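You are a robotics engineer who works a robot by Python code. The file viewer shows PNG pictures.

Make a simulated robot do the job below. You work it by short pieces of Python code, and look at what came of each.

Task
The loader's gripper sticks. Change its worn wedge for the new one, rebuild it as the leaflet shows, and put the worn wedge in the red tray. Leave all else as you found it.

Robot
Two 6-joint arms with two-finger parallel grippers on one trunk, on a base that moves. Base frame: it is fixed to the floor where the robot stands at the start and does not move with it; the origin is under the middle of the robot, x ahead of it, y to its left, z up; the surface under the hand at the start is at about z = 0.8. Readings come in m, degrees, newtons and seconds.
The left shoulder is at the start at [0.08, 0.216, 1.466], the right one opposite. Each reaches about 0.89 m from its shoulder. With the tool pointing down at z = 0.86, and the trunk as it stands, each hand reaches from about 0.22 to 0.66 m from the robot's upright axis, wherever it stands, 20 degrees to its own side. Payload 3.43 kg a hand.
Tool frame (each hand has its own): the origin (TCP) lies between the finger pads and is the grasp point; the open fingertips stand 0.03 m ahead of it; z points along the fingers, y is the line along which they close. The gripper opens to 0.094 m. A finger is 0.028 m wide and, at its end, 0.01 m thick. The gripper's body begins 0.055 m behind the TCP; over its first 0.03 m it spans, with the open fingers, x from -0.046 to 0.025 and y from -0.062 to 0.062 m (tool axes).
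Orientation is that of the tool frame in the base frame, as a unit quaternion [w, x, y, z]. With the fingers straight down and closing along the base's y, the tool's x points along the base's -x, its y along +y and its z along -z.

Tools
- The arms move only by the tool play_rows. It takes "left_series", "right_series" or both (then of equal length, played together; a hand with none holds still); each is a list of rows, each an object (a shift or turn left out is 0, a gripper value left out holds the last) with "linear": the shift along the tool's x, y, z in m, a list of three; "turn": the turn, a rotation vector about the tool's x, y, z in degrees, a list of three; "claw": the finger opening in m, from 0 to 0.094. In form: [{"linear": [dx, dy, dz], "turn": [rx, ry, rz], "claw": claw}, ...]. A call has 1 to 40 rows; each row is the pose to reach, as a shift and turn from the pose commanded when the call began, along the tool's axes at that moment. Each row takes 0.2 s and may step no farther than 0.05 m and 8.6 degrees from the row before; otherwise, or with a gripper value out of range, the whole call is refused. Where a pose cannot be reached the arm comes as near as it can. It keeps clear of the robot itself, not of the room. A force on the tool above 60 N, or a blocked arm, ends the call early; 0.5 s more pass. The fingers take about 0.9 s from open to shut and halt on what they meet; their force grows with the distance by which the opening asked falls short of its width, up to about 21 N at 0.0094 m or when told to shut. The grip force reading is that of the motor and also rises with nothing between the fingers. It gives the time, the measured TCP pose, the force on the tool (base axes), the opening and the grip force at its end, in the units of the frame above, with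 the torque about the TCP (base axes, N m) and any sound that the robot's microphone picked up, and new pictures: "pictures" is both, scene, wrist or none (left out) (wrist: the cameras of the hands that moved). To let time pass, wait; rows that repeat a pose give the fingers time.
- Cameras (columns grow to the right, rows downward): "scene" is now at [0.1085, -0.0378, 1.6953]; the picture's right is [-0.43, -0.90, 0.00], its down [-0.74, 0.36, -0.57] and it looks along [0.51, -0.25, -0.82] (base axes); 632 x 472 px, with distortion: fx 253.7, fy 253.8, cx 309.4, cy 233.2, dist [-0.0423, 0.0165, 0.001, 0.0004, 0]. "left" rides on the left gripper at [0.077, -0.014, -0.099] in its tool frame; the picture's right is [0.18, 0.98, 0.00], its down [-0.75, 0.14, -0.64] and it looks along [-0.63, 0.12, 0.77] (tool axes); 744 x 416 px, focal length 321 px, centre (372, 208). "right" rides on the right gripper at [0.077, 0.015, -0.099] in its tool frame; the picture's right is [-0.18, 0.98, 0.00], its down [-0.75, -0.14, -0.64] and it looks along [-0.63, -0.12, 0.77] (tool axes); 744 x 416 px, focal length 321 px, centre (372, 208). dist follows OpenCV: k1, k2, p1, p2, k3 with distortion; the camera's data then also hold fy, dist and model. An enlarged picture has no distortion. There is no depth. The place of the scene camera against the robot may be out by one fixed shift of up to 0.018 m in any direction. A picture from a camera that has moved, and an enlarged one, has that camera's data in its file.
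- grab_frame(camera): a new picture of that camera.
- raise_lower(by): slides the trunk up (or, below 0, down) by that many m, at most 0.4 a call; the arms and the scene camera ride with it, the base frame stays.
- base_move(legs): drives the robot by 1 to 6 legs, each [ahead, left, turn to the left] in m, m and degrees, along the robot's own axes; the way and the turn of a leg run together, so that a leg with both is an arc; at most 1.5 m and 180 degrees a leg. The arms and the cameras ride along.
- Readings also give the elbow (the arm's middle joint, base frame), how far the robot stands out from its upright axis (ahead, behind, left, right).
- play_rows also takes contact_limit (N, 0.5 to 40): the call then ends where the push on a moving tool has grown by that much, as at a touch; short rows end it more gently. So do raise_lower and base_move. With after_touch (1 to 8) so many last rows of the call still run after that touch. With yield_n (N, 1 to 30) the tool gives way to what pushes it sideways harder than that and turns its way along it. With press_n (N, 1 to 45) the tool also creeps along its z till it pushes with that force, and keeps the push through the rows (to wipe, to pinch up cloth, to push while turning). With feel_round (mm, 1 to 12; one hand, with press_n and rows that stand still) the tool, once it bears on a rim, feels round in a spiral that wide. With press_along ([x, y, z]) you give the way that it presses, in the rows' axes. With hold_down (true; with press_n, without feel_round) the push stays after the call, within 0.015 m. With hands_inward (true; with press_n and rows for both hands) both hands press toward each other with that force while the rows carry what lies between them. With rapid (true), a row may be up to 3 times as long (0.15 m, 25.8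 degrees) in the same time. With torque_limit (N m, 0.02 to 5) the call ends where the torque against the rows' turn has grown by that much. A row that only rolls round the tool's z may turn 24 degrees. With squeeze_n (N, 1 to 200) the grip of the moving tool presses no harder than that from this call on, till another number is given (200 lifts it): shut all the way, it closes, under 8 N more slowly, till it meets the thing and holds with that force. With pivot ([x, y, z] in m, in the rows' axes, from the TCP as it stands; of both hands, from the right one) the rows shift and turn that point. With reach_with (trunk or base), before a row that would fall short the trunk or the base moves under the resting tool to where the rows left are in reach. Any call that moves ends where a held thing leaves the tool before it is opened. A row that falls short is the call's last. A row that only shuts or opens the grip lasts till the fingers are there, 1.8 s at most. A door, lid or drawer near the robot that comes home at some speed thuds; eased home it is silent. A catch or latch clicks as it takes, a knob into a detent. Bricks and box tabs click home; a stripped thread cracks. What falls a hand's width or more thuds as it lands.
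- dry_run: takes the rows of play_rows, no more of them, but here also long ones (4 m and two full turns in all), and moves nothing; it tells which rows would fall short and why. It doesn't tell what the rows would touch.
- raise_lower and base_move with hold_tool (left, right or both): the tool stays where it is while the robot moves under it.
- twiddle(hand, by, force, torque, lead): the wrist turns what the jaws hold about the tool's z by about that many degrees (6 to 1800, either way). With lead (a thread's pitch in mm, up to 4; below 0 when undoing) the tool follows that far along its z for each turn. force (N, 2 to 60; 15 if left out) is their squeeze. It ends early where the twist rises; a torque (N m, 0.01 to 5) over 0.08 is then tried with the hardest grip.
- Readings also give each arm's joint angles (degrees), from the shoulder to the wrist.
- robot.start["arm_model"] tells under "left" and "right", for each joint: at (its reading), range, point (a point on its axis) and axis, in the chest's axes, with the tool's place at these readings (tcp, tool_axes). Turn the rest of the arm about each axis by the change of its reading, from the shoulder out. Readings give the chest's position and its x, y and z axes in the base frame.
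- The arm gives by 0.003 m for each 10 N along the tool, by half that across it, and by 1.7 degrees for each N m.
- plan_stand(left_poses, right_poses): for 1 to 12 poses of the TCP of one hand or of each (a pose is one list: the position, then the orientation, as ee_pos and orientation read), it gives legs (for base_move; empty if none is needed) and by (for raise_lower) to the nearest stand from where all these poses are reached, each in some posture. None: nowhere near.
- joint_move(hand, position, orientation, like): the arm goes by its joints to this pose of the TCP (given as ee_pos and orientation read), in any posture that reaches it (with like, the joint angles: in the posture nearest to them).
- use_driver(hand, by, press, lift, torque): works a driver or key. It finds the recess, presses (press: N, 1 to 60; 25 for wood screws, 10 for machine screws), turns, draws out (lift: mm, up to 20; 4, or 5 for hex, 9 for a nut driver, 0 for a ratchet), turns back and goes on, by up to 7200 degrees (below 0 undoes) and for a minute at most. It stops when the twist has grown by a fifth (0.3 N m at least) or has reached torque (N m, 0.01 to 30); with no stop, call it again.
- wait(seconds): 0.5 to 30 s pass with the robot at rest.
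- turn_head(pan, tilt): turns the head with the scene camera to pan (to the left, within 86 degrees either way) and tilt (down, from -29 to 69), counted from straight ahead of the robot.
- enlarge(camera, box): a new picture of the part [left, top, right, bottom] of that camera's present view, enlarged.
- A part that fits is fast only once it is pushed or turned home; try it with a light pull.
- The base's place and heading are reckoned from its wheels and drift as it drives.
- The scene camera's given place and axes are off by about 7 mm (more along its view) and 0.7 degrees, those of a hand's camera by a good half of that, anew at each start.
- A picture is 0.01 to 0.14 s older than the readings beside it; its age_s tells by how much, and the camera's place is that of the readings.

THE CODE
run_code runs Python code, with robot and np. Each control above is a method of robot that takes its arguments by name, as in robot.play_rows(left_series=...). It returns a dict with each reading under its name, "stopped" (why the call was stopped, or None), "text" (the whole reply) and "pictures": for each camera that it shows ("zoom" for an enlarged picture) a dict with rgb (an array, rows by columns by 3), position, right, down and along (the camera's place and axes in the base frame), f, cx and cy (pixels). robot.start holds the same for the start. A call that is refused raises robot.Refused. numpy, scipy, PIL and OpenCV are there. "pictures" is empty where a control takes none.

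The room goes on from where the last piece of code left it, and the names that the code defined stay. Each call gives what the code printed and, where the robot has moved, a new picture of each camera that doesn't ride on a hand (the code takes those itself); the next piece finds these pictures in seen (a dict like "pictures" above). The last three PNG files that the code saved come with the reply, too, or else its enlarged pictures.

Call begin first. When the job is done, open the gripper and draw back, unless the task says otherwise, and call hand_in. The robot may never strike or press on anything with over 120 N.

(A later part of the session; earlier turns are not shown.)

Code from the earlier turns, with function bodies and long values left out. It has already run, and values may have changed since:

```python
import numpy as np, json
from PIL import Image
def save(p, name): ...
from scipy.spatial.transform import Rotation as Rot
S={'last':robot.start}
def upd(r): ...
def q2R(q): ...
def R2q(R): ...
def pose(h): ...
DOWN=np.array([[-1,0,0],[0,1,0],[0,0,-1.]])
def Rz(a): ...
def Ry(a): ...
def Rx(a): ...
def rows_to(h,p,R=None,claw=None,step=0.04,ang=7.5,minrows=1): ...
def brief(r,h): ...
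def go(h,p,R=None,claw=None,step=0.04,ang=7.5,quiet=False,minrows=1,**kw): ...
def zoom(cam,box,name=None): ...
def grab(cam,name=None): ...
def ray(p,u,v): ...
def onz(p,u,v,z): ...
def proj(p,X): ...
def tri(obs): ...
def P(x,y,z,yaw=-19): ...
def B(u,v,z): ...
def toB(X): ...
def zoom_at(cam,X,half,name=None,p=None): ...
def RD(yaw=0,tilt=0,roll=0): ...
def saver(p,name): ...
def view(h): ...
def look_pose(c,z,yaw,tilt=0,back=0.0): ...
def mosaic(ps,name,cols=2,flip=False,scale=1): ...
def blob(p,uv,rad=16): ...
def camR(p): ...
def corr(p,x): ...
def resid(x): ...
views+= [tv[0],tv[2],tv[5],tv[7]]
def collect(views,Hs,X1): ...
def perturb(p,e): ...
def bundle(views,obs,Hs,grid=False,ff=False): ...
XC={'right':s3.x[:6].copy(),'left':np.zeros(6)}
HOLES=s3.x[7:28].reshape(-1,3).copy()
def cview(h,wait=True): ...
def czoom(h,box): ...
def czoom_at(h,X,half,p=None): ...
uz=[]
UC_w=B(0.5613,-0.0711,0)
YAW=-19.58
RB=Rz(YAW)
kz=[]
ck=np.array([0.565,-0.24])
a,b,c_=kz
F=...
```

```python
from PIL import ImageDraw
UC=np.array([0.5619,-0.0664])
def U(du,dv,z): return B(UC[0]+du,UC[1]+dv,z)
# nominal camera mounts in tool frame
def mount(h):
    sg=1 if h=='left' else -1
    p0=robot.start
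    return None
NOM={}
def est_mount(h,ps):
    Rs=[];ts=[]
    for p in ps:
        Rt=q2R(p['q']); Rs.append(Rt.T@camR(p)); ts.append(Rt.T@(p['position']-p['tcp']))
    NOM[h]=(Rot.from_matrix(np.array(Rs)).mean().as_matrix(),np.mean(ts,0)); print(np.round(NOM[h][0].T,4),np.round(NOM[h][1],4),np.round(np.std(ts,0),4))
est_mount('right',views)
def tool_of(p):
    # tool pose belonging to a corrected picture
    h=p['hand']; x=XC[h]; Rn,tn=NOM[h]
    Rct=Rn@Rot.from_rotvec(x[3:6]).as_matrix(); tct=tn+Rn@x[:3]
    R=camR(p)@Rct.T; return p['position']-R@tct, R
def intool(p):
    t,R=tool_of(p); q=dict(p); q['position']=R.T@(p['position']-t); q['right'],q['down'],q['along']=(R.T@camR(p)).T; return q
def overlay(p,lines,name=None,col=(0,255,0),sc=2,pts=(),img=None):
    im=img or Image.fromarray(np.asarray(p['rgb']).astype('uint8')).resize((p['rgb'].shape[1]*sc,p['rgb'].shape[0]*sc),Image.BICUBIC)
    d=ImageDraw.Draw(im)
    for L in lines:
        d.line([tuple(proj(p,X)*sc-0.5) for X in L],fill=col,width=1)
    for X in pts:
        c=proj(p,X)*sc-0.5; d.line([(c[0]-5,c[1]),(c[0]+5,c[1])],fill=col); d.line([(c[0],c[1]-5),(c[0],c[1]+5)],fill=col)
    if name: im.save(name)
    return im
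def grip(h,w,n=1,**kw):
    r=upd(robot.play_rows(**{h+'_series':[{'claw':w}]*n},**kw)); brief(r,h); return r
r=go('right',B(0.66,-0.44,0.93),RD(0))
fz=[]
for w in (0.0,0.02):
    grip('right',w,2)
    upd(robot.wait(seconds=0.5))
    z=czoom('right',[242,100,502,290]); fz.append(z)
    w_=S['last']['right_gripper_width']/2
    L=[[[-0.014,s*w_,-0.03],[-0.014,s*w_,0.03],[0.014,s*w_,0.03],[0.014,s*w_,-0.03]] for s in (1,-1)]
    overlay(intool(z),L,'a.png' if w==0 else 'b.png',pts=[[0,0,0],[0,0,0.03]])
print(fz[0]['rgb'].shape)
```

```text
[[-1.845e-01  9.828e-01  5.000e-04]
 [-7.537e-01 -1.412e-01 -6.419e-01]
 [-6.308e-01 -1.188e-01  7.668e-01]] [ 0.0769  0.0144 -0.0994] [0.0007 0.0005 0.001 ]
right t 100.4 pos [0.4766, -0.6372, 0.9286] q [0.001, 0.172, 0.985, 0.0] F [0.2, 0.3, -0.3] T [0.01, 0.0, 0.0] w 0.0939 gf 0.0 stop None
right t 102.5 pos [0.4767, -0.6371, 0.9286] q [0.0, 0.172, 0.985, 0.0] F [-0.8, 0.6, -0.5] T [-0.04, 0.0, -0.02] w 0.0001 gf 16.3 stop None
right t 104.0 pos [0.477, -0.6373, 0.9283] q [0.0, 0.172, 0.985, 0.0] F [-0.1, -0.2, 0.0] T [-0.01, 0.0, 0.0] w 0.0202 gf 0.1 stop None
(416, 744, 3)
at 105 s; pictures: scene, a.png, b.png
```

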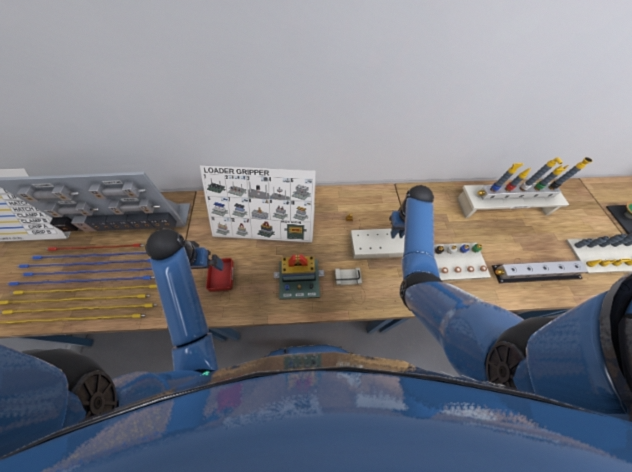

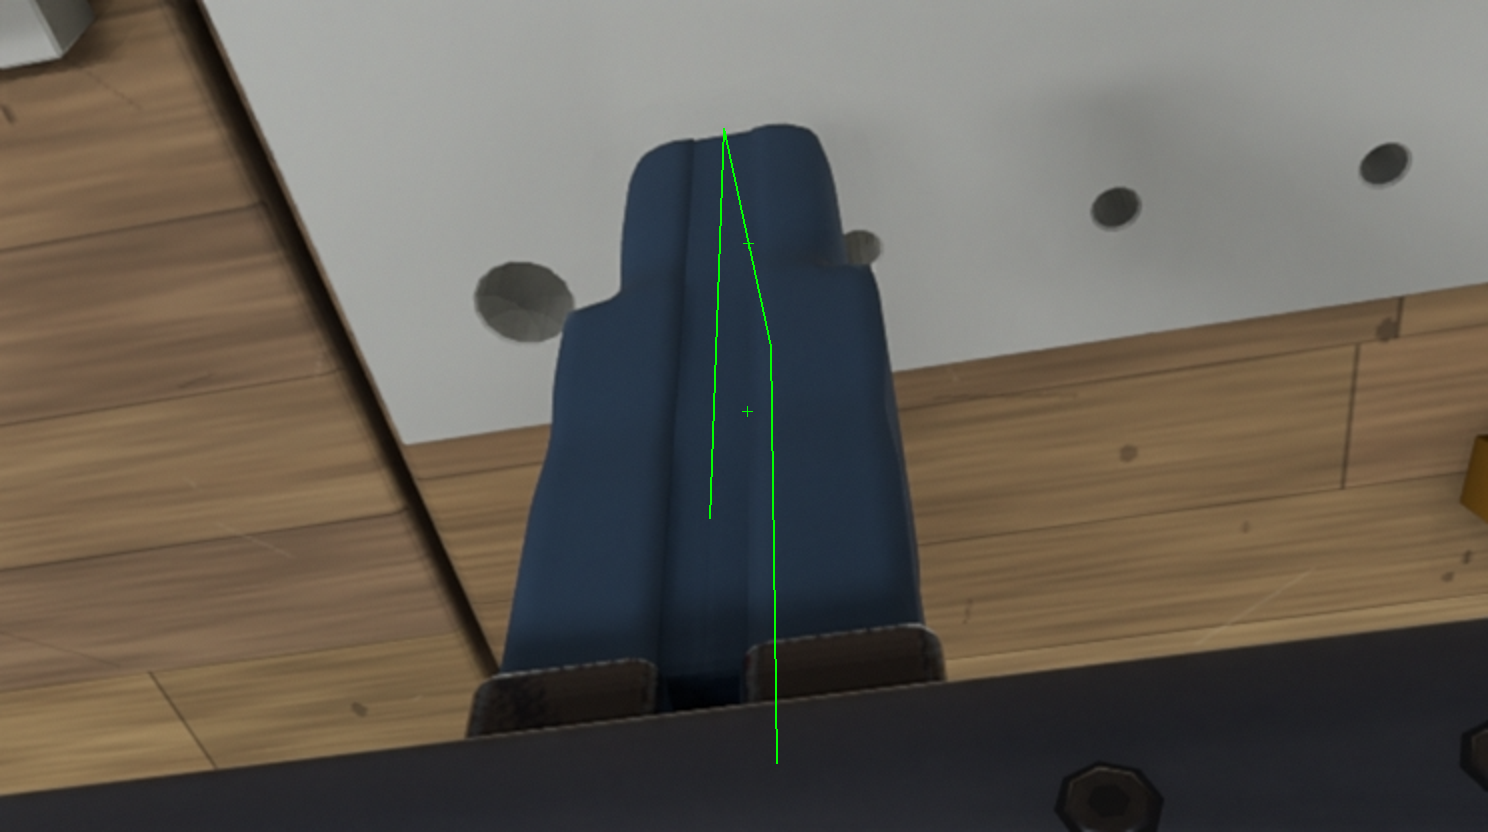

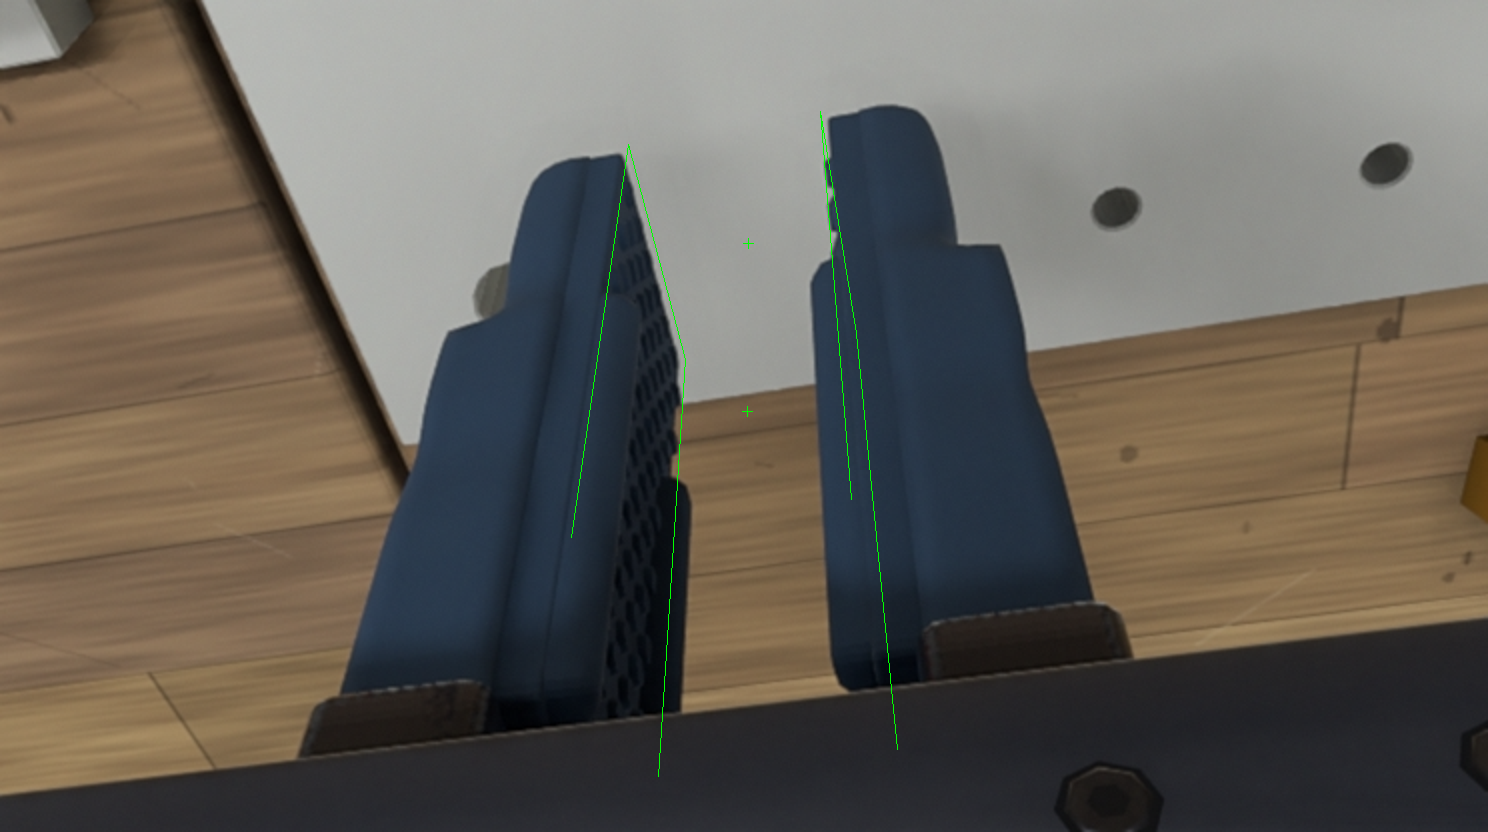

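```python
def rel(h,d,n=1,claw=None,turn=None,quiet=False,hold=0,**kw):
    # d: shift in bench axes
    p0,R0=pose(h); dt=R0.T@(RB@np.array(d,float))
    n=int(max(n,np.ceil(np.linalg.norm(dt)/0.04)))
    rows=[]
    for i in list(range(1,n+1))+[n]*hold:
        row={'linear':(dt*i/n).tolist()}
        if turn is not None: row['turn']=(R0.T@RB@np.array(turn,float)*i/n).tolist()
        if claw is not None: row['claw']=claw
        rows.append(row)
    r=upd(robot.play_rows(**{h+'_series':rows},**kw))
    if not quiet: brief(r,h)
    return r
def brief(r,h):
    R=RB.T@q2R(r[h+'_orientation'])@DOWN.T
    e=Rot.from_matrix(R).as_euler('ZYX',degrees=True)
    extra=[l for l in r['text'].split('\n') if not any(l.startswith(k) for k in ('clock','left_','right_','trunk travel','robot x','stands out','chest','head pan','left joints allow','right joints allow'))]
    F=r.get(h+'_mean force',r[h+'_wrist_force'])
    print(h,'t',r.get('clock'),'B',np.round(toB(r[h+'_ee_pos']),4).tolist(),'ypr',np.round(e,1).tolist(),'F',np.round(toB(F),1).tolist(),'T',np.round(toB(r[h+'_ft_torque']),2).tolist(),'w',r[h+'_gripper_width'],'gf',r[h+'_gripper_force'],'stop',r['stopped'],*extra)
r=go('right',B(0.60,-0.34,1.02),RD(0),claw=0.04)
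r=go('right',U(0,-0.0225,1.015),RD(90))
v=cview('right'); z=czoom_at('right',U(0,-0.02,0.94),130,v)
def rect(cu,cv,hu,hv,z): return [U(cu-hu,cv-hv,z),U(cu-hu,cv+hv,z),U(cu+hu,cv+hv,z),U(cu+hu,cv-hv,z),U(cu-hu,cv-hv,z)]
def circ(X,r,n=24): return [np.array(X)+r*np.array([np.cos(t),np.sin(t),0]) for t in np.linspace(0,2*np.pi,n+1)]
L=[rect(0,0,0.029,0.058,0.903),rect(0,-0.0106,0.009,0.0044,0.9645),rect(0,0.0106,0.009,0.0044,0.9645),rect(0,-0.0225,0.009,0.01,0.904)]+[circ(U(a,b,0.9075),0.005) for a in(-.02,.02) for b in (-.048,.048)]
overlay(z,L,'a.png')
```

```text
right t 105.8 B [0.598, -0.3378, 1.0192] ypr [-0.2, -0.0, -0.2] F [-0.2, -0.5, 0.4] T [-0.01, 0.02, 0.01] w 0.0397 gf 0.1 stop None
right t 108.8 B [0.5607, -0.09, 1.0154] ypr [90.5, 0.0, 0.2] F [0.6, 0.0, -0.4] T [-0.02, -0.01, 0.01] w 0.0397 gf 0.1 stop None
at 109 s; pictures: scene, a.png
```

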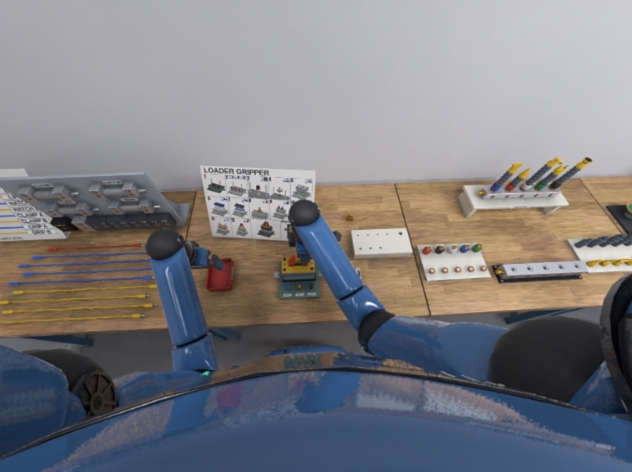

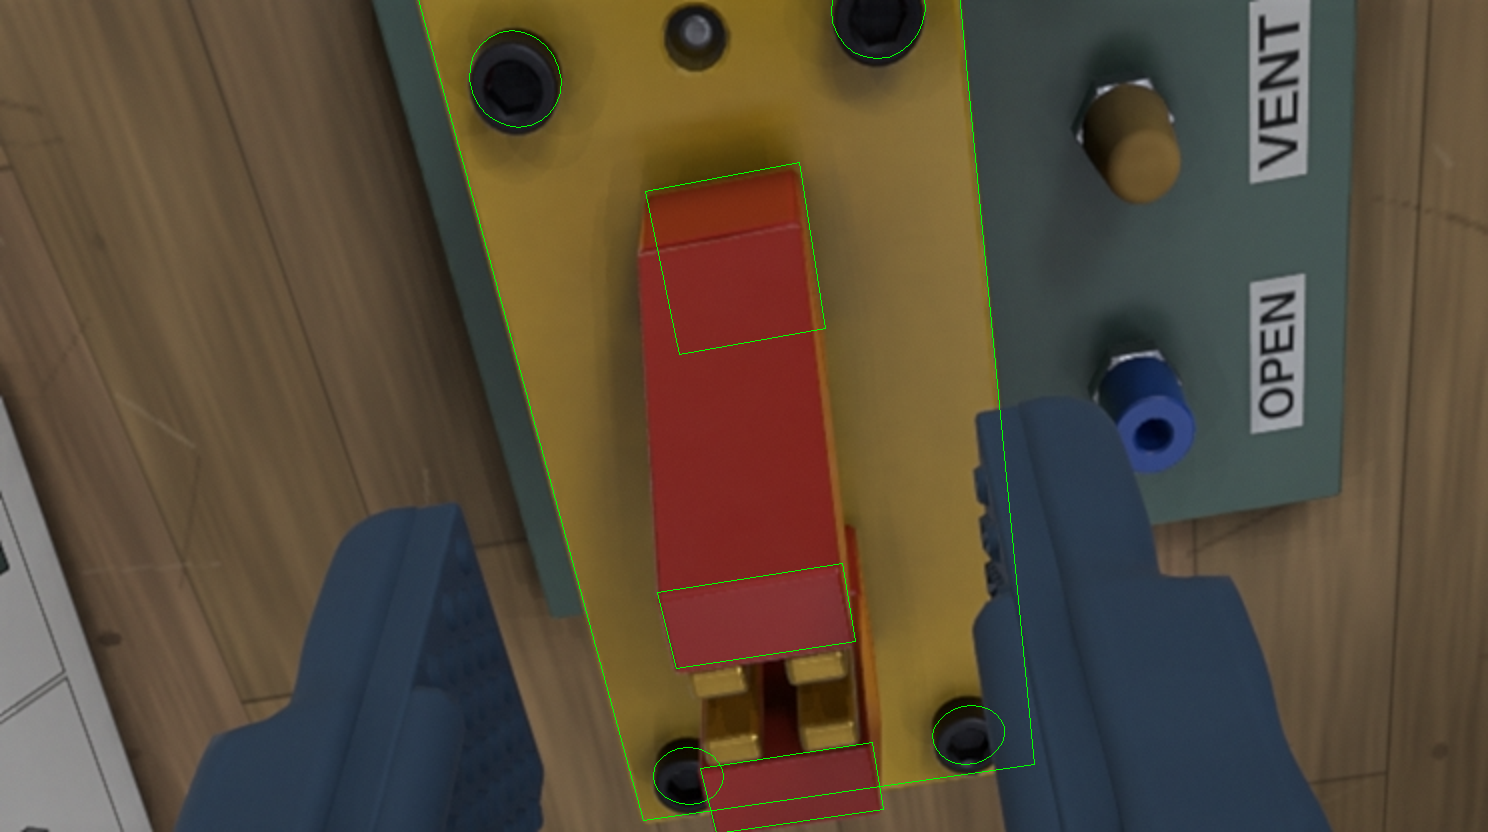

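```python
def fine(h,p,R=None,claw=None,tol=0.0007,tries=2,**kw):
    r=go(h,p,R,claw,quiet=True,**kw)
    for k in range(tries):
        if r['stopped']: break
        p0,R0=pose(h)
        if np.linalg.norm(p0-p)<tol and (R is None or np.degrees(Rot.from_matrix(R0.T@R).magnitude())<0.25): break
        r=go(h,p,R,claw,quiet=True,minrows=2)
    brief(r,h); return r
fine('right',U(0,-0.0225,0.975),RD(90))
fine('right',U(0,-0.0225,0.945),RD(90),step=0.015)
grip('right',0.0,2)
upd(robot.wait(seconds=0.5)); brief(S['last'],'right')
z=czoom('right',[222,20,522,290]); save(z,'a.png'); gR0=z
```

```text
right t 111.4 B [0.5617, -0.0881, 0.9751] ypr [89.9, 0.0, 0.0] F [0.1, -0.3, 0.6] T [-0.0, 0.01, 0.03] w 0.0397 gf 0.1 stop None
right t 113.5 B [0.5619, -0.0877, 0.9428] ypr [89.9, 0.1, 0.1] F [0.3, 0.7, 0.0] T [-0.01, -0.0, -0.03] w 0.0397 gf 0.1 stop None
right t 114.7 B [0.5621, -0.0878, 0.9429] ypr [89.9, -0.5, 0.1] F [-0.1, -0.2, 0.2] T [-0.04, 0.02, -0.02] w 0.0213 gf 21.1 stop None
right t 115.2 B [0.5622, -0.0878, 0.9429] ypr [89.9, -0.5, 0.1] F [-0.0, -0.1, 0.2] T [0.02, -0.02, 0.0] w 0.0213 gf 21.2 stop None
at 115 s; pictures: scene, a.png
```

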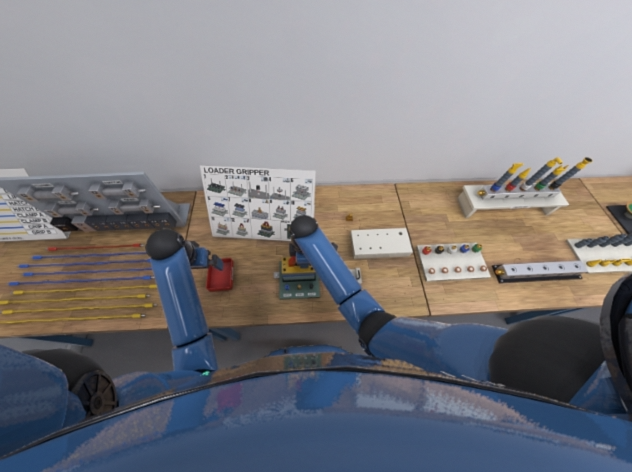

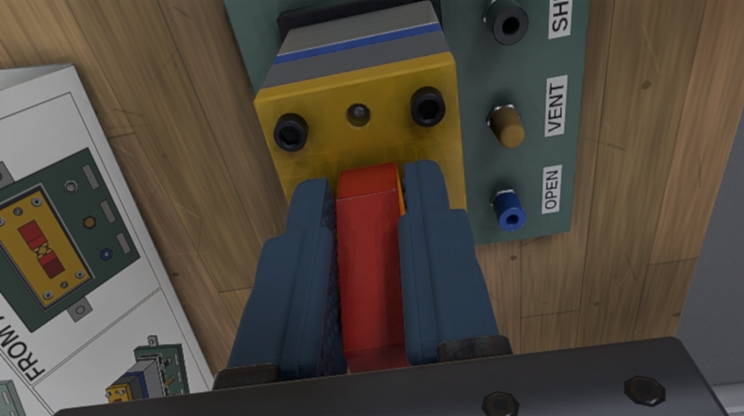

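```python
grip('right',0.04,2)
go('right',U(0,-0.0225,1.015),RD(90))
go('right',B(0.66,-0.40,0.96),RD(0))
pz=[]
for w,box in ((0.094,[130,120,330,310]),(0.05,[210,120,410,310]),(0.094,[440,90,640,280])):
    grip('right',w,2); upd(robot.wait(seconds=0.5))
    z=czoom('right',box); z['w']=S['last']['right_gripper_width']; pz.append(z)
def bright(p,g=0.6):
    return (255*(np.asarray(p['rgb'])/255.)**g).astype('uint8')
for i,n in enumerate('abc'):
    Image.fromarray(bright(pz[i])).resize((1488,832),Image.BICUBIC).save(n+'.png')
```

```text
right t 116.2 B [0.5619, -0.0871, 0.9432] ypr [89.9, -0.5, 0.1] F [-0.1, 0.0, -0.3] T [0.03, -0.02, -0.01] w 0.0403 gf 0.1 stop None
right t 117.0 B [0.5632, -0.091, 1.0157] ypr [89.9, 0.1, -0.5] F [0.2, -0.2, 0.3] T [0.02, 0.02, 0.04] w 0.0403 gf 0.0 stop None
right t 120.2 B [0.6578, -0.3972, 0.96] ypr [-0.0, 0.5, 0.1] F [0.2, -0.2, 0.0] T [0.02, -0.02, -0.03] w 0.0403 gf 0.0 stop None
right t 121.6 B [0.6563, -0.3972, 0.96] ypr [-0.0, 0.5, 0.1] F [-0.0, 0.1, 0.1] T [0.02, 0.05, -0.01] w 0.0939 gf 0.0 stop None
right t 123.3 B [0.6564, -0.3973, 0.9603] ypr [-0.0, 0.5, 0.1] F [0.1, 0.1, 0.2] T [-0.01, 0.03, 0.01] w 0.0506 gf 0.1 stop None
right t 125.0 B [0.656, -0.3972, 0.9601] ypr [-0.0, 0.6, 0.1] F [0.3, 0.1, 0.1] T [0.02, -0.03, 0.0] w 0.0942 gf 0.1 stop None
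at 126 s; pictures: scene, a.png, b.png, c.png
```

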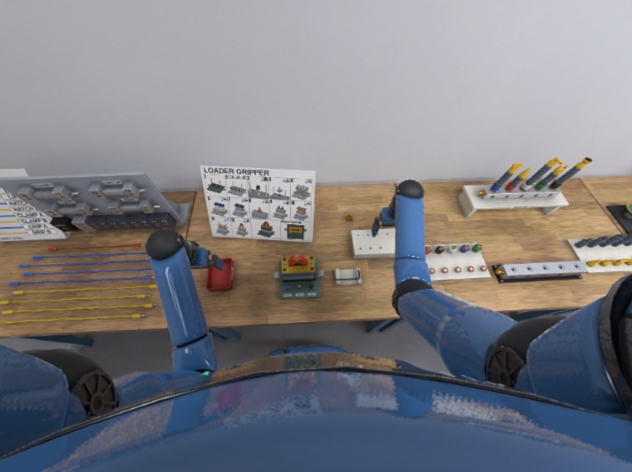

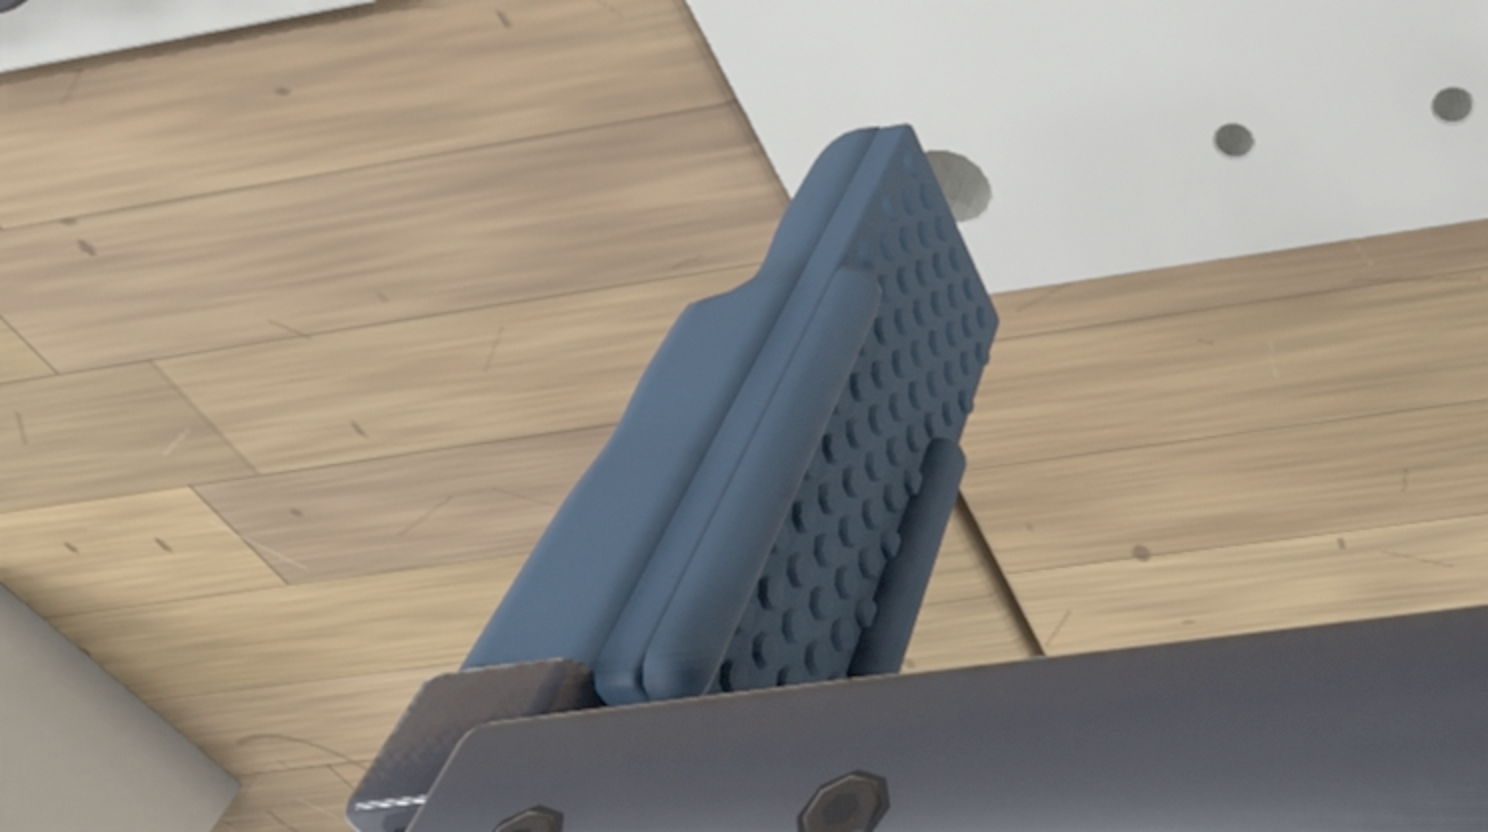

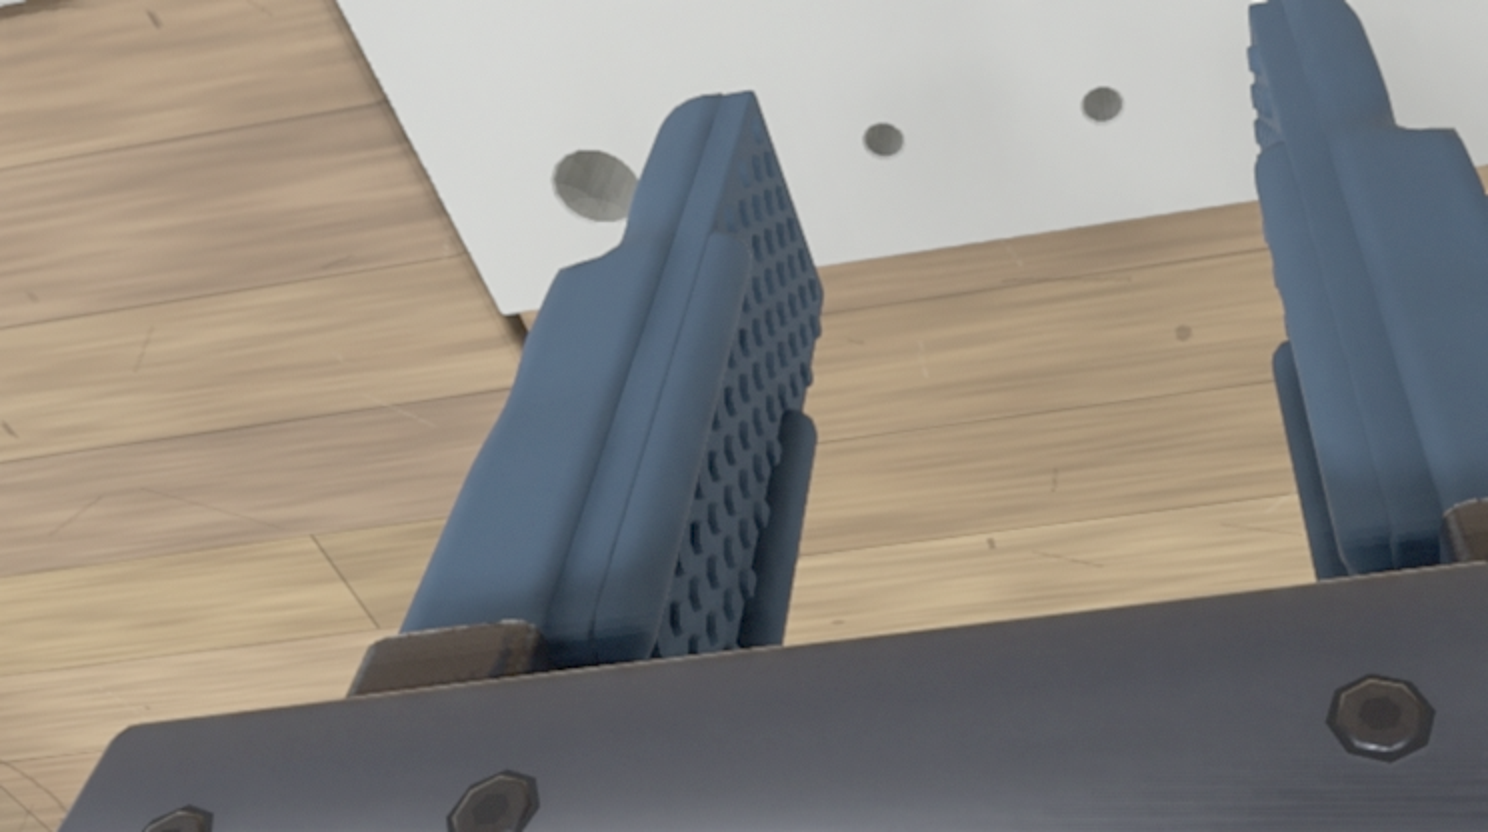

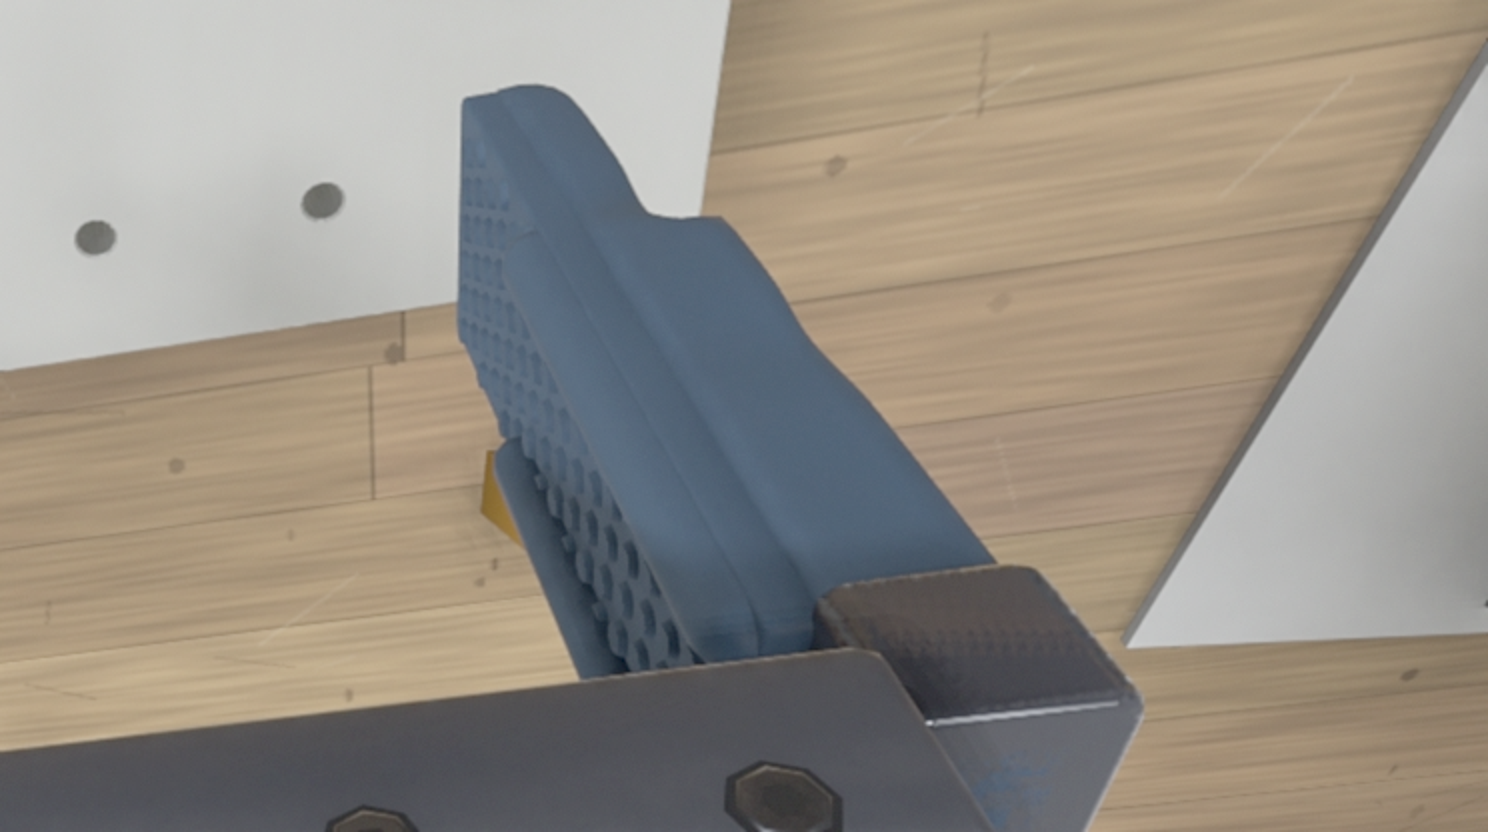

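```python
def fing(p,side):
    q=intool(p); q['position']=q['position']-np.array([0,side*p['w']/2,0]); return q
a=fing(pz[0],-1); b=fing(pz[1],-1)
for n,A,Bb in [('tip near',(908,124),(752,91)),('tip far',(998,320),(823,293)),('ridge near top',(878,288),(749,250)),('ridge near base',(840,268),(713,232)),('ridge far top',(964,458),(816,426)),('ridge far base',(940,438),(792,410)),('outer step',(692,303),(560,270)),('ridge back base',(645,670),(593,637))]:
    X,res=tri([(a,A[0]/2,A[1]/2),(b,Bb[0]/2,Bb[1]/2)]); print(n,np.round(X*1000,1),res)
```

```text
tip near [13.8 -0.8 28.6] [0. 0.]
tip far [-13.2  -0.7  28.7] [0. 0.]
ridge near top [11.1  2.2  2.2] [0.0002 0.0002]
ridge near base [13.7 -0.4  2.3] [0. 0.]
ridge far top [-10.5   2.5   1.6] [0.0002 0.0002]
ridge far base [-8.7  0.3  2.9] [0. 0.]
outer step [ 13.1 -15.1   1.1] [0.0001 0.0001]
ridge back base [ 12.3  -1.2 -43.2] [0.0001 0.0001]
at 126 s; pictures: none, as the robot has not moved
```

```python
go('right',B(0.62,-0.30,1.02),RD(30),claw=0.036,quiet=True)
fine('right',U(0,-0.019,1.015),RD(90))
fine('right',U(0,-0.019,0.969),RD(90),step=0.015)
grip('right',0.0,2)
upd(robot.wait(seconds=0.5)); brief(S['last'],'right')
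z=czoom('right',[222,0,522,220]); save(z,'a.png'); gR0=z; gR0full=cview('right',False)
```

```text
right t 131.5 B [0.5636, -0.0847, 1.0155] ypr [90.0, -0.2, 0.0] F [1.1, -0.2, -0.2] T [0.0, -0.01, 0.01] w 0.0358 gf 0.1 stop None
right t 134.6 B [0.5614, -0.0859, 0.9691] ypr [89.8, 0.1, 0.1] F [0.3, 0.1, 0.7] T [-0.03, 0.02, -0.01] w 0.0358 gf 0.0 stop None
right t 135.7 B [0.561, -0.086, 0.9689] ypr [89.8, 0.1, -0.1] F [0.3, -0.0, 1.4] T [0.08, -0.01, 0.03] w 0.0172 gf 21.2 stop None
right t 136.2 B [0.561, -0.086, 0.9689] ypr [89.8, 0.1, -0.1] F [0.6, 0.4, 2.9] T [0.05, -0.04, 0.0] w 0.0172 gf 20.6 stop None
at 136 s; pictures: scene, a.png
```

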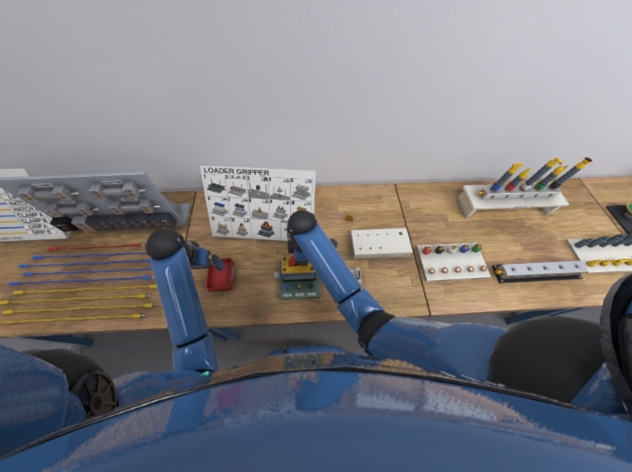

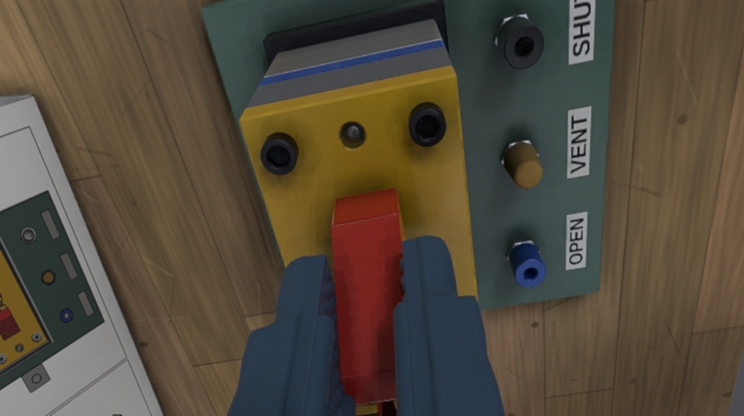

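```python
for k in range(6):
    r=rel('right',[0,0,0.002],hold=2)
    if abs(r['right_wrist_force'][2])>25: break
z=czoom('right',[222,0,522,220]); save(z,'a.png')
```

```text
right t 136.9 B [0.5609, -0.0858, 0.9691] ypr [89.8, 0.2, -0.0] F [0.6, 0.1, -0.2] T [-0.02, -0.05, -0.01] w 0.0172 gf 20.6 stop None
right t 137.6 B [0.5612, -0.0859, 0.9693] ypr [89.8, 0.0, 0.2] F [-0.3, 0.0, -3.8] T [0.09, -0.03, 0.01] w 0.0172 gf 20.7 stop None
right t 138.3 B [0.5624, -0.0867, 0.9695] ypr [89.8, 0.0, 0.2] F [-0.8, -0.6, -9.7] T [0.11, -0.01, -0.01] w 0.0172 gf 21.1 stop None
right t 139.3 B [0.5614, -0.0846, 0.9752] ypr [89.8, 0.1, 0.1] F [-0.0, 0.3, -0.4] T [-0.02, -0.03, 0.02] w 0.0172 gf 20.5 stop None heard: pop
right t 140.0 B [0.5609, -0.0855, 0.9766] ypr [89.8, 0.1, 0.1] F [0.1, -0.2, -0.8] T [-0.0, 0.01, 0.01] w 0.0172 gf 21.2 stop None
right t 140.7 B [0.5611, -0.086, 0.9791] ypr [89.8, 0.1, 0.1] F [0.2, 0.1, -0.1] T [-0.01, 0.03, -0.01] w 0.0172 gf 21.0 stop None
at 141 s; pictures: scene, a.png
```

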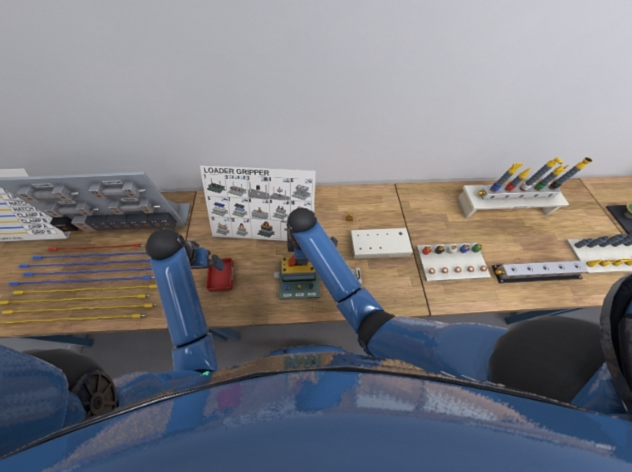

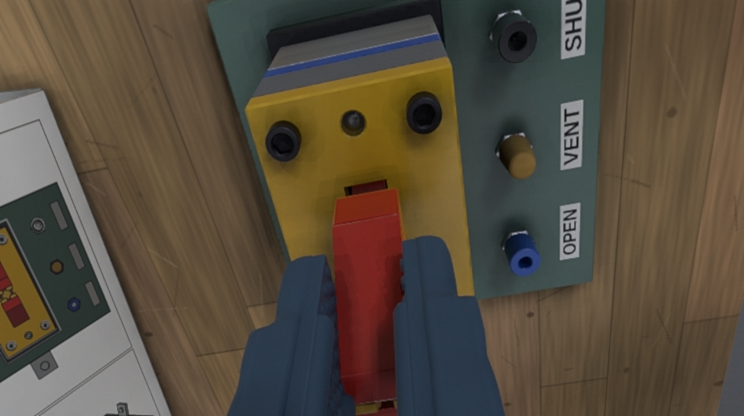

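```python
rel('right',[0,0,0.012],n=3); upd(robot.wait(seconds=0.5))
gR1=czoom('right',[222,0,522,220])
rel('right',[0,0,0.025],n=3); upd(robot.wait(seconds=0.5))
gR2=czoom('right',[222,0,522,220])
mosaic([gR1,gR2],'a.png')
go('right',B(0.50,-0.43,1.0),RD(90),step=0.03)
print(S['last']['right_joint angles'])
fine('right',B(0.48,-0.45,0.885),RD(90),step=0.025)
save(cview('right'),'b.png')
```

```text
right t 141.6 B [0.56, -0.0854, 0.9919] ypr [89.8, 0.1, 0.1] F [1.4, -1.2, -0.2] T [0.0, 0.02, 0.02] w 0.0172 gf 21.1 stop None
right t 143.2 B [0.5618, -0.0862, 1.0167] ypr [89.8, 0.1, 0.1] F [-0.5, 0.5, -0.7] T [-0.01, -0.0, 0.0] w 0.0172 gf 21.2 stop None
right t 146.6 B [0.4983, -0.4307, 1.0005] ypr [90.3, -0.2, 0.1] F [-0.6, 0.1, -0.5] T [0.0, -0.01, -0.03] w 0.0172 gf 20.7 stop None
[24.0, -2.6, 0.0, 111.0, 0.1, -108.4, -113.6]
right t 149.7 B [0.48, -0.4496, 0.885] ypr [89.8, 0.1, -0.1] F [-0.4, 1.2, -0.6] T [-0.02, -0.02, 0.0] w 0.017 gf 20.7 stop None
at 150 s; pictures: scene, a.png, b.png
```

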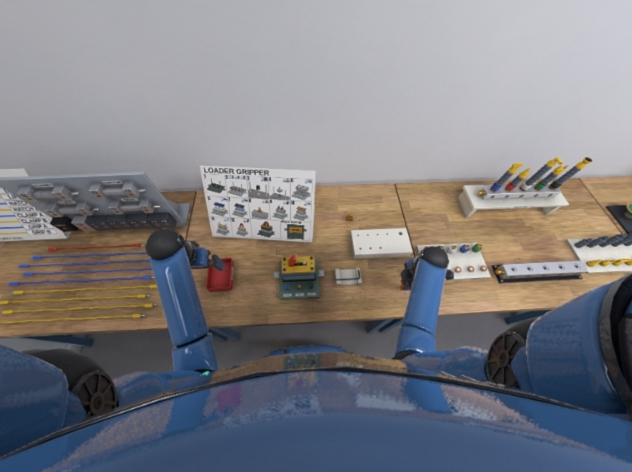

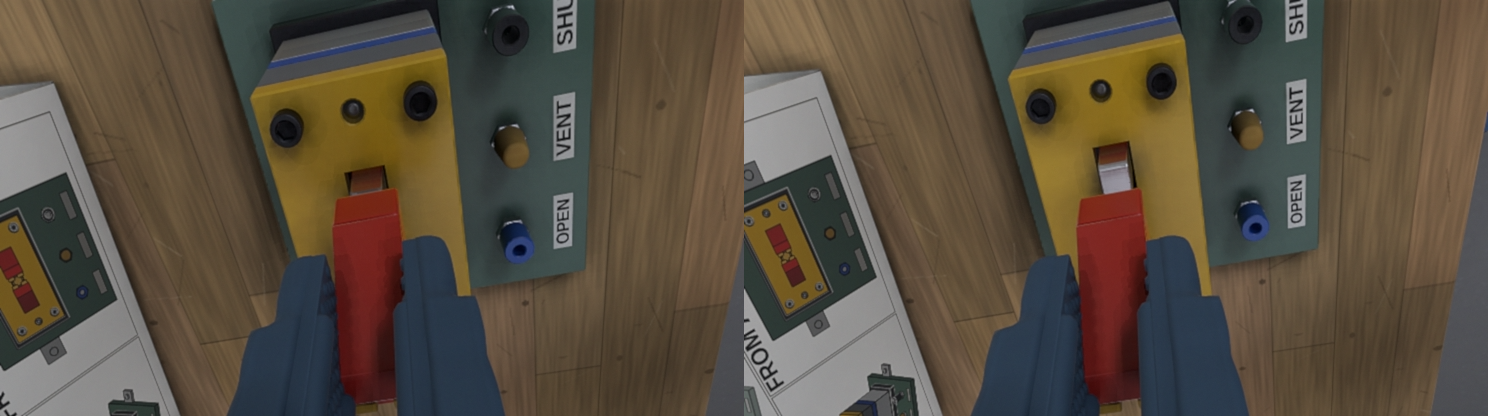

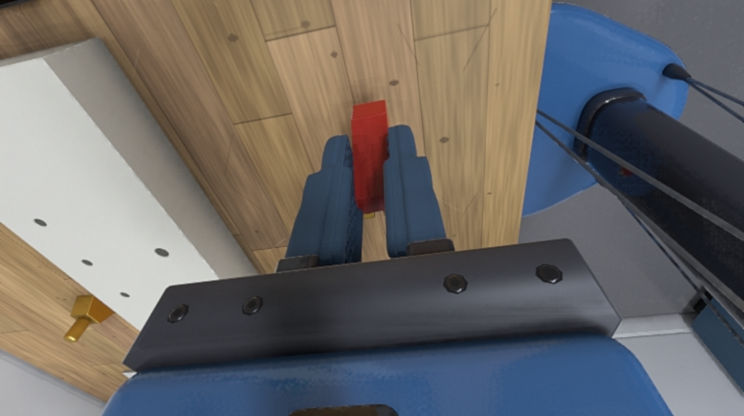

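```python
def touch(h,depth,lim=3,step=0.001,**kw):
    n=int(np.ceil(depth/step)); 
    return rel(h,[0,0,-depth],n=min(n,40),contact_limit=lim,**kw)
def force(h):
    r=upd(robot.wait(seconds=0.5)); brief(r,h); return toB(r[h+'_mean force'])
def open_slow(h,w,step=0.003):
    w0=S['last'][h+'_gripper_width']
    ws=[w0+0.0031,w0+0.0031,w0+0.0031]+list(np.arange(w0+0.0031+step*1.1,w,step*1.1))+[w]
    r=upd(robot.play_rows(**{h+'_series':[{'claw':float(min(x,0.094))} for x in ws]})); brief(r,h); return r
rel('right',[0,0,-0.014],n=3)
touch('right',0.012,3)
force('right')
```

```text
right t 151.3 B [0.4788, -0.4487, 0.8718] ypr [89.8, 0.1, -0.1] F [-0.3, -0.5, -1.3] T [-0.02, -0.02, 0.01] w 0.017 gf 20.7 stop None
right t 153.4 B [0.4794, -0.4477, 0.8653] ypr [89.8, 0.1, -0.1] F [-1.8, -0.1, 0.7] T [-0.04, 0.02, -0.01] w 0.017 gf 21.2 stop stopped in row 8 (right hand): the force on the tool changed by as much as was asked; the commanded pose now lies on the row's line, as far along as the tool got stopped in row 8 (right hand): the force on the tool changed by as much as was asked; the commanded pose now lies on the row's line, as far along as the tool got
right t 153.9 B [0.4794, -0.4477, 0.8653] ypr [89.8, 0.1, -0.1] F [-0.5, 0.1, 0.9] T [0.02, 0.02, 0.02] w 0.017 gf 21.0 stop None
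at 154 s; pictures: scene
```

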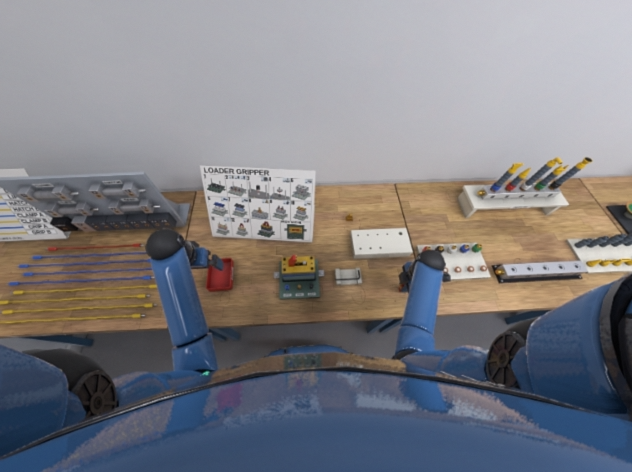

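```python
def brief(r,h):
    R=RB.T@q2R(r[h+'_orientation'])@DOWN.T
    e=Rot.from_matrix(R).as_euler('ZYX',degrees=True)
    extra=[l for l in r['text'].split('\n') if not any(l.startswith(k) for k in ('clock','left_','right_','trunk travel','robot x','stands out','chest','head pan','left joints allow','right joints allow','stopped in'))]
    F=r.get(h+'_mean force',r[h+'_wrist_force'])
    print(h,'t',r.get('clock'),'B',np.round(toB(r[h+'_ee_pos']),4).tolist(),'ypr',np.round(e,1).tolist(),'F',np.round(toB(F),1).tolist(),'T',np.round(toB(r[h+'_ft_torque']),2).tolist(),'w',r[h+'_gripper_width'],'gf',r[h+'_gripper_force'],('STOP '+r['stopped'][:110]) if r['stopped'] else '',*extra)
PARK={'fR':toB(pose('right')[0])}
open_slow('right',0.036)
upd(robot.wait(seconds=0.5))
z1=czoom('right',[222,0,522,220])
rel('right',[0,0,0.05],n=5)
z2=czoom('right',[222,0,522,220])
go('right',B(0.49,-0.42,1.015),RD(90),quiet=True)
fine('right',U(0,0.019,1.015),RD(90))
upd(robot.wait(seconds=0.5))
z3=czoom('right',[222,0,522,220]); fL_top=z3
mosaic([z1,z2,z3],'a.png')
```

```text
right t 155.9 B [0.4801, -0.448, 0.8649] ypr [89.8, 0.2, -0.0] F [-0.2, 0.0, 0.3] T [-0.01, -0.0, -0.03] w 0.0361 gf 0.1 
right t 157.8 B [0.4796, -0.4481, 0.9163] ypr [89.8, 0.1, -0.1] F [-0.0, -0.2, 0.2] T [-0.04, 0.04, 0.01] w 0.0361 gf 0.1 
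right t 163.3 B [0.5629, -0.0457, 1.0163] ypr [89.9, 0.1, 0.2] F [0.2, 0.4, -1.0] T [0.02, 0.01, 0.01] w 0.0361 gf 0.2
at 164 s; pictures: scene, a.png
```

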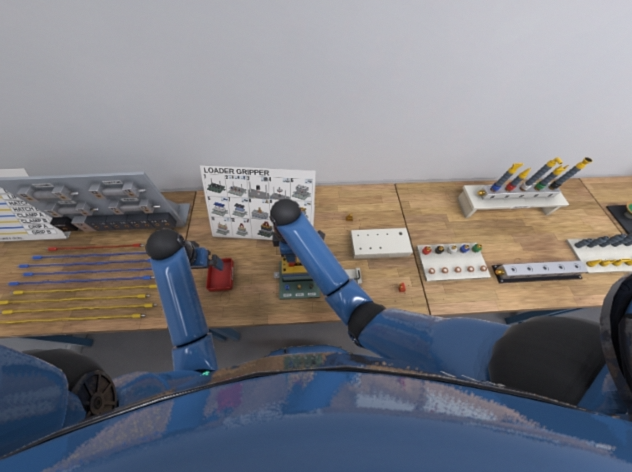

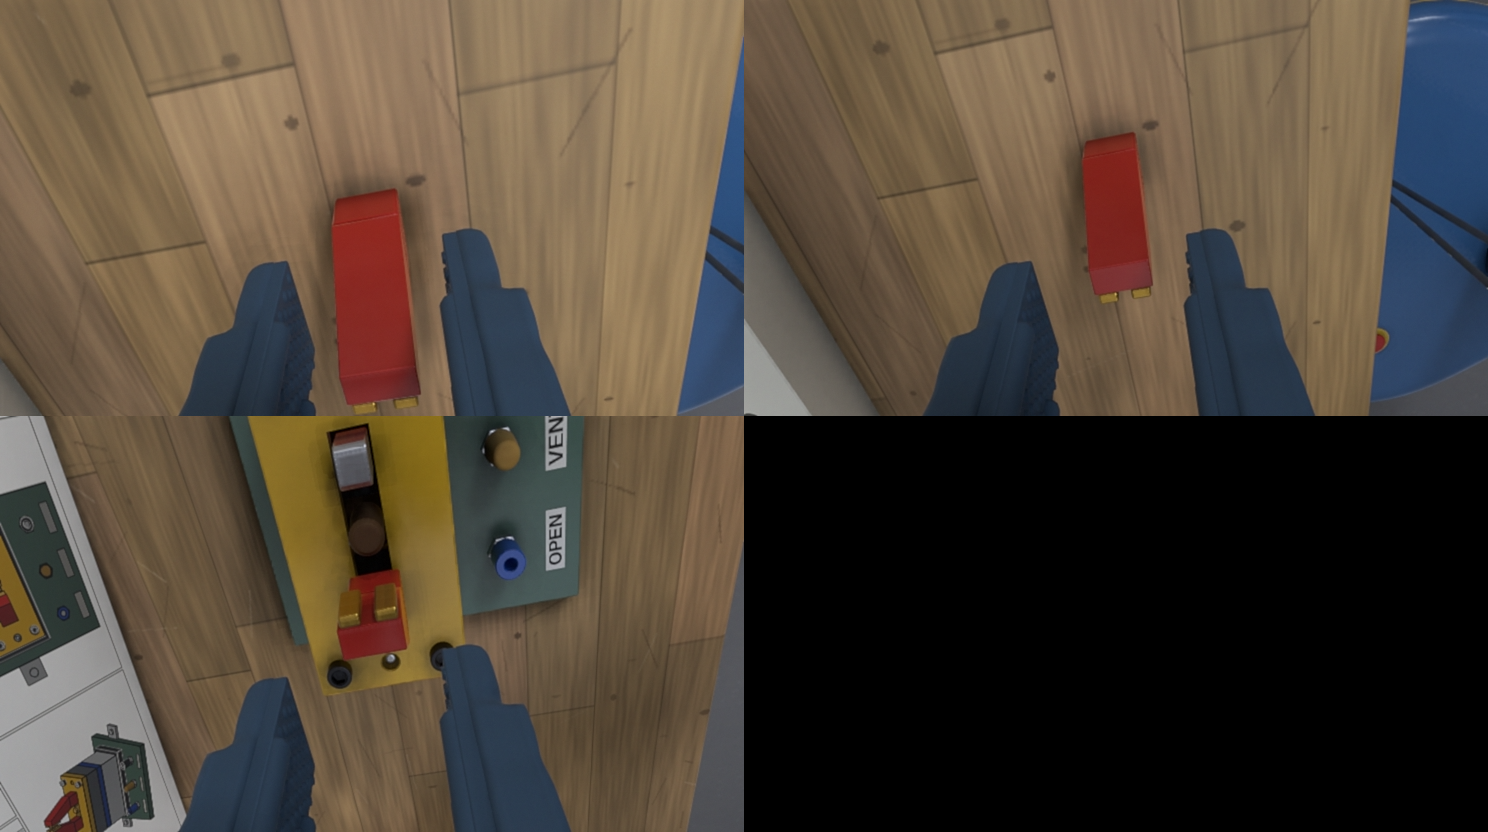

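```python
fine('right',U(0,0.019,0.969),RD(90),step=0.015)
grip('right',0.0,2)
force('right')
gL0=czoom('right',[222,0,522,220]); gL0full=cview('right',False)
for k in range(7):
    r=rel('right',[0,0,0.0015],hold=2)
    if abs(r['right_wrist_force'][2])>25: break
gL1=czoom('right',[222,0,522,220])
mosaic([gL0,gL1],'a.png')
```

```text
right t 166.5 B [0.5611, -0.0495, 0.9696] ypr [89.9, -0.4, 0.4] F [-0.2, 0.5, 0.2] T [-0.02, -0.02, 0.02] w 0.0361 gf 0.0 
right t 167.5 B [0.5613, -0.0494, 0.9693] ypr [89.9, -0.4, 0.4] F [0.0, -0.0, 0.0] T [0.01, 0.01, -0.01] w 0.017 gf 21.1 
right t 168.0 B [0.5613, -0.0494, 0.9693] ypr [89.9, -0.4, 0.4] F [-0.3, -0.3, 0.1] T [0.03, -0.01, -0.01] w 0.017 gf 20.8 
right t 168.7 B [0.5607, -0.0496, 0.9698] ypr [89.9, -0.4, 0.4] F [0.7, 0.0, -3.2] T [0.01, -0.08, -0.03] w 0.017 gf 20.7 
right t 169.4 B [0.5609, -0.0495, 0.9698] ypr [89.9, -0.3, 0.5] F [-0.3, 0.7, -7.2] T [0.04, -0.02, 0.02] w 0.017 gf 21.3 
right t 170.2 B [0.5611, -0.0491, 0.9736] ypr [89.9, -0.5, 0.2] F [0.3, 0.1, -0.4] T [-0.02, -0.03, 0.0] w 0.017 gf 21.2  heard: pop
right t 171.3 B [0.5614, -0.0485, 0.9758] ypr [89.9, -0.4, 0.4] F [0.3, 0.0, -0.3] T [0.03, 0.01, -0.02] w 0.017 gf 20.9 
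right t 172.0 B [0.5615, -0.047, 0.9765] ypr [89.9, -0.4, 0.4] F [0.3, 0.0, -0.6] T [-0.03, -0.01, -0.03] w 0.017 gf 21.0 
right t 172.7 B [0.5605, -0.0481, 0.9782] ypr [89.9, -0.4, 0.4] F [0.4, 0.0, -0.0] T [-0.0, 0.01, 0.03] w 0.017 gf 21.2 
right t 173.4 B [0.5609, -0.048, 0.9799] ypr [89.9, -0.4, 0.4] F [0.3, 0.1, -0.8] T [0.02, -0.0, 0.01] w 0.017 gf 21.3
at 173 s; pictures: scene, a.png
```

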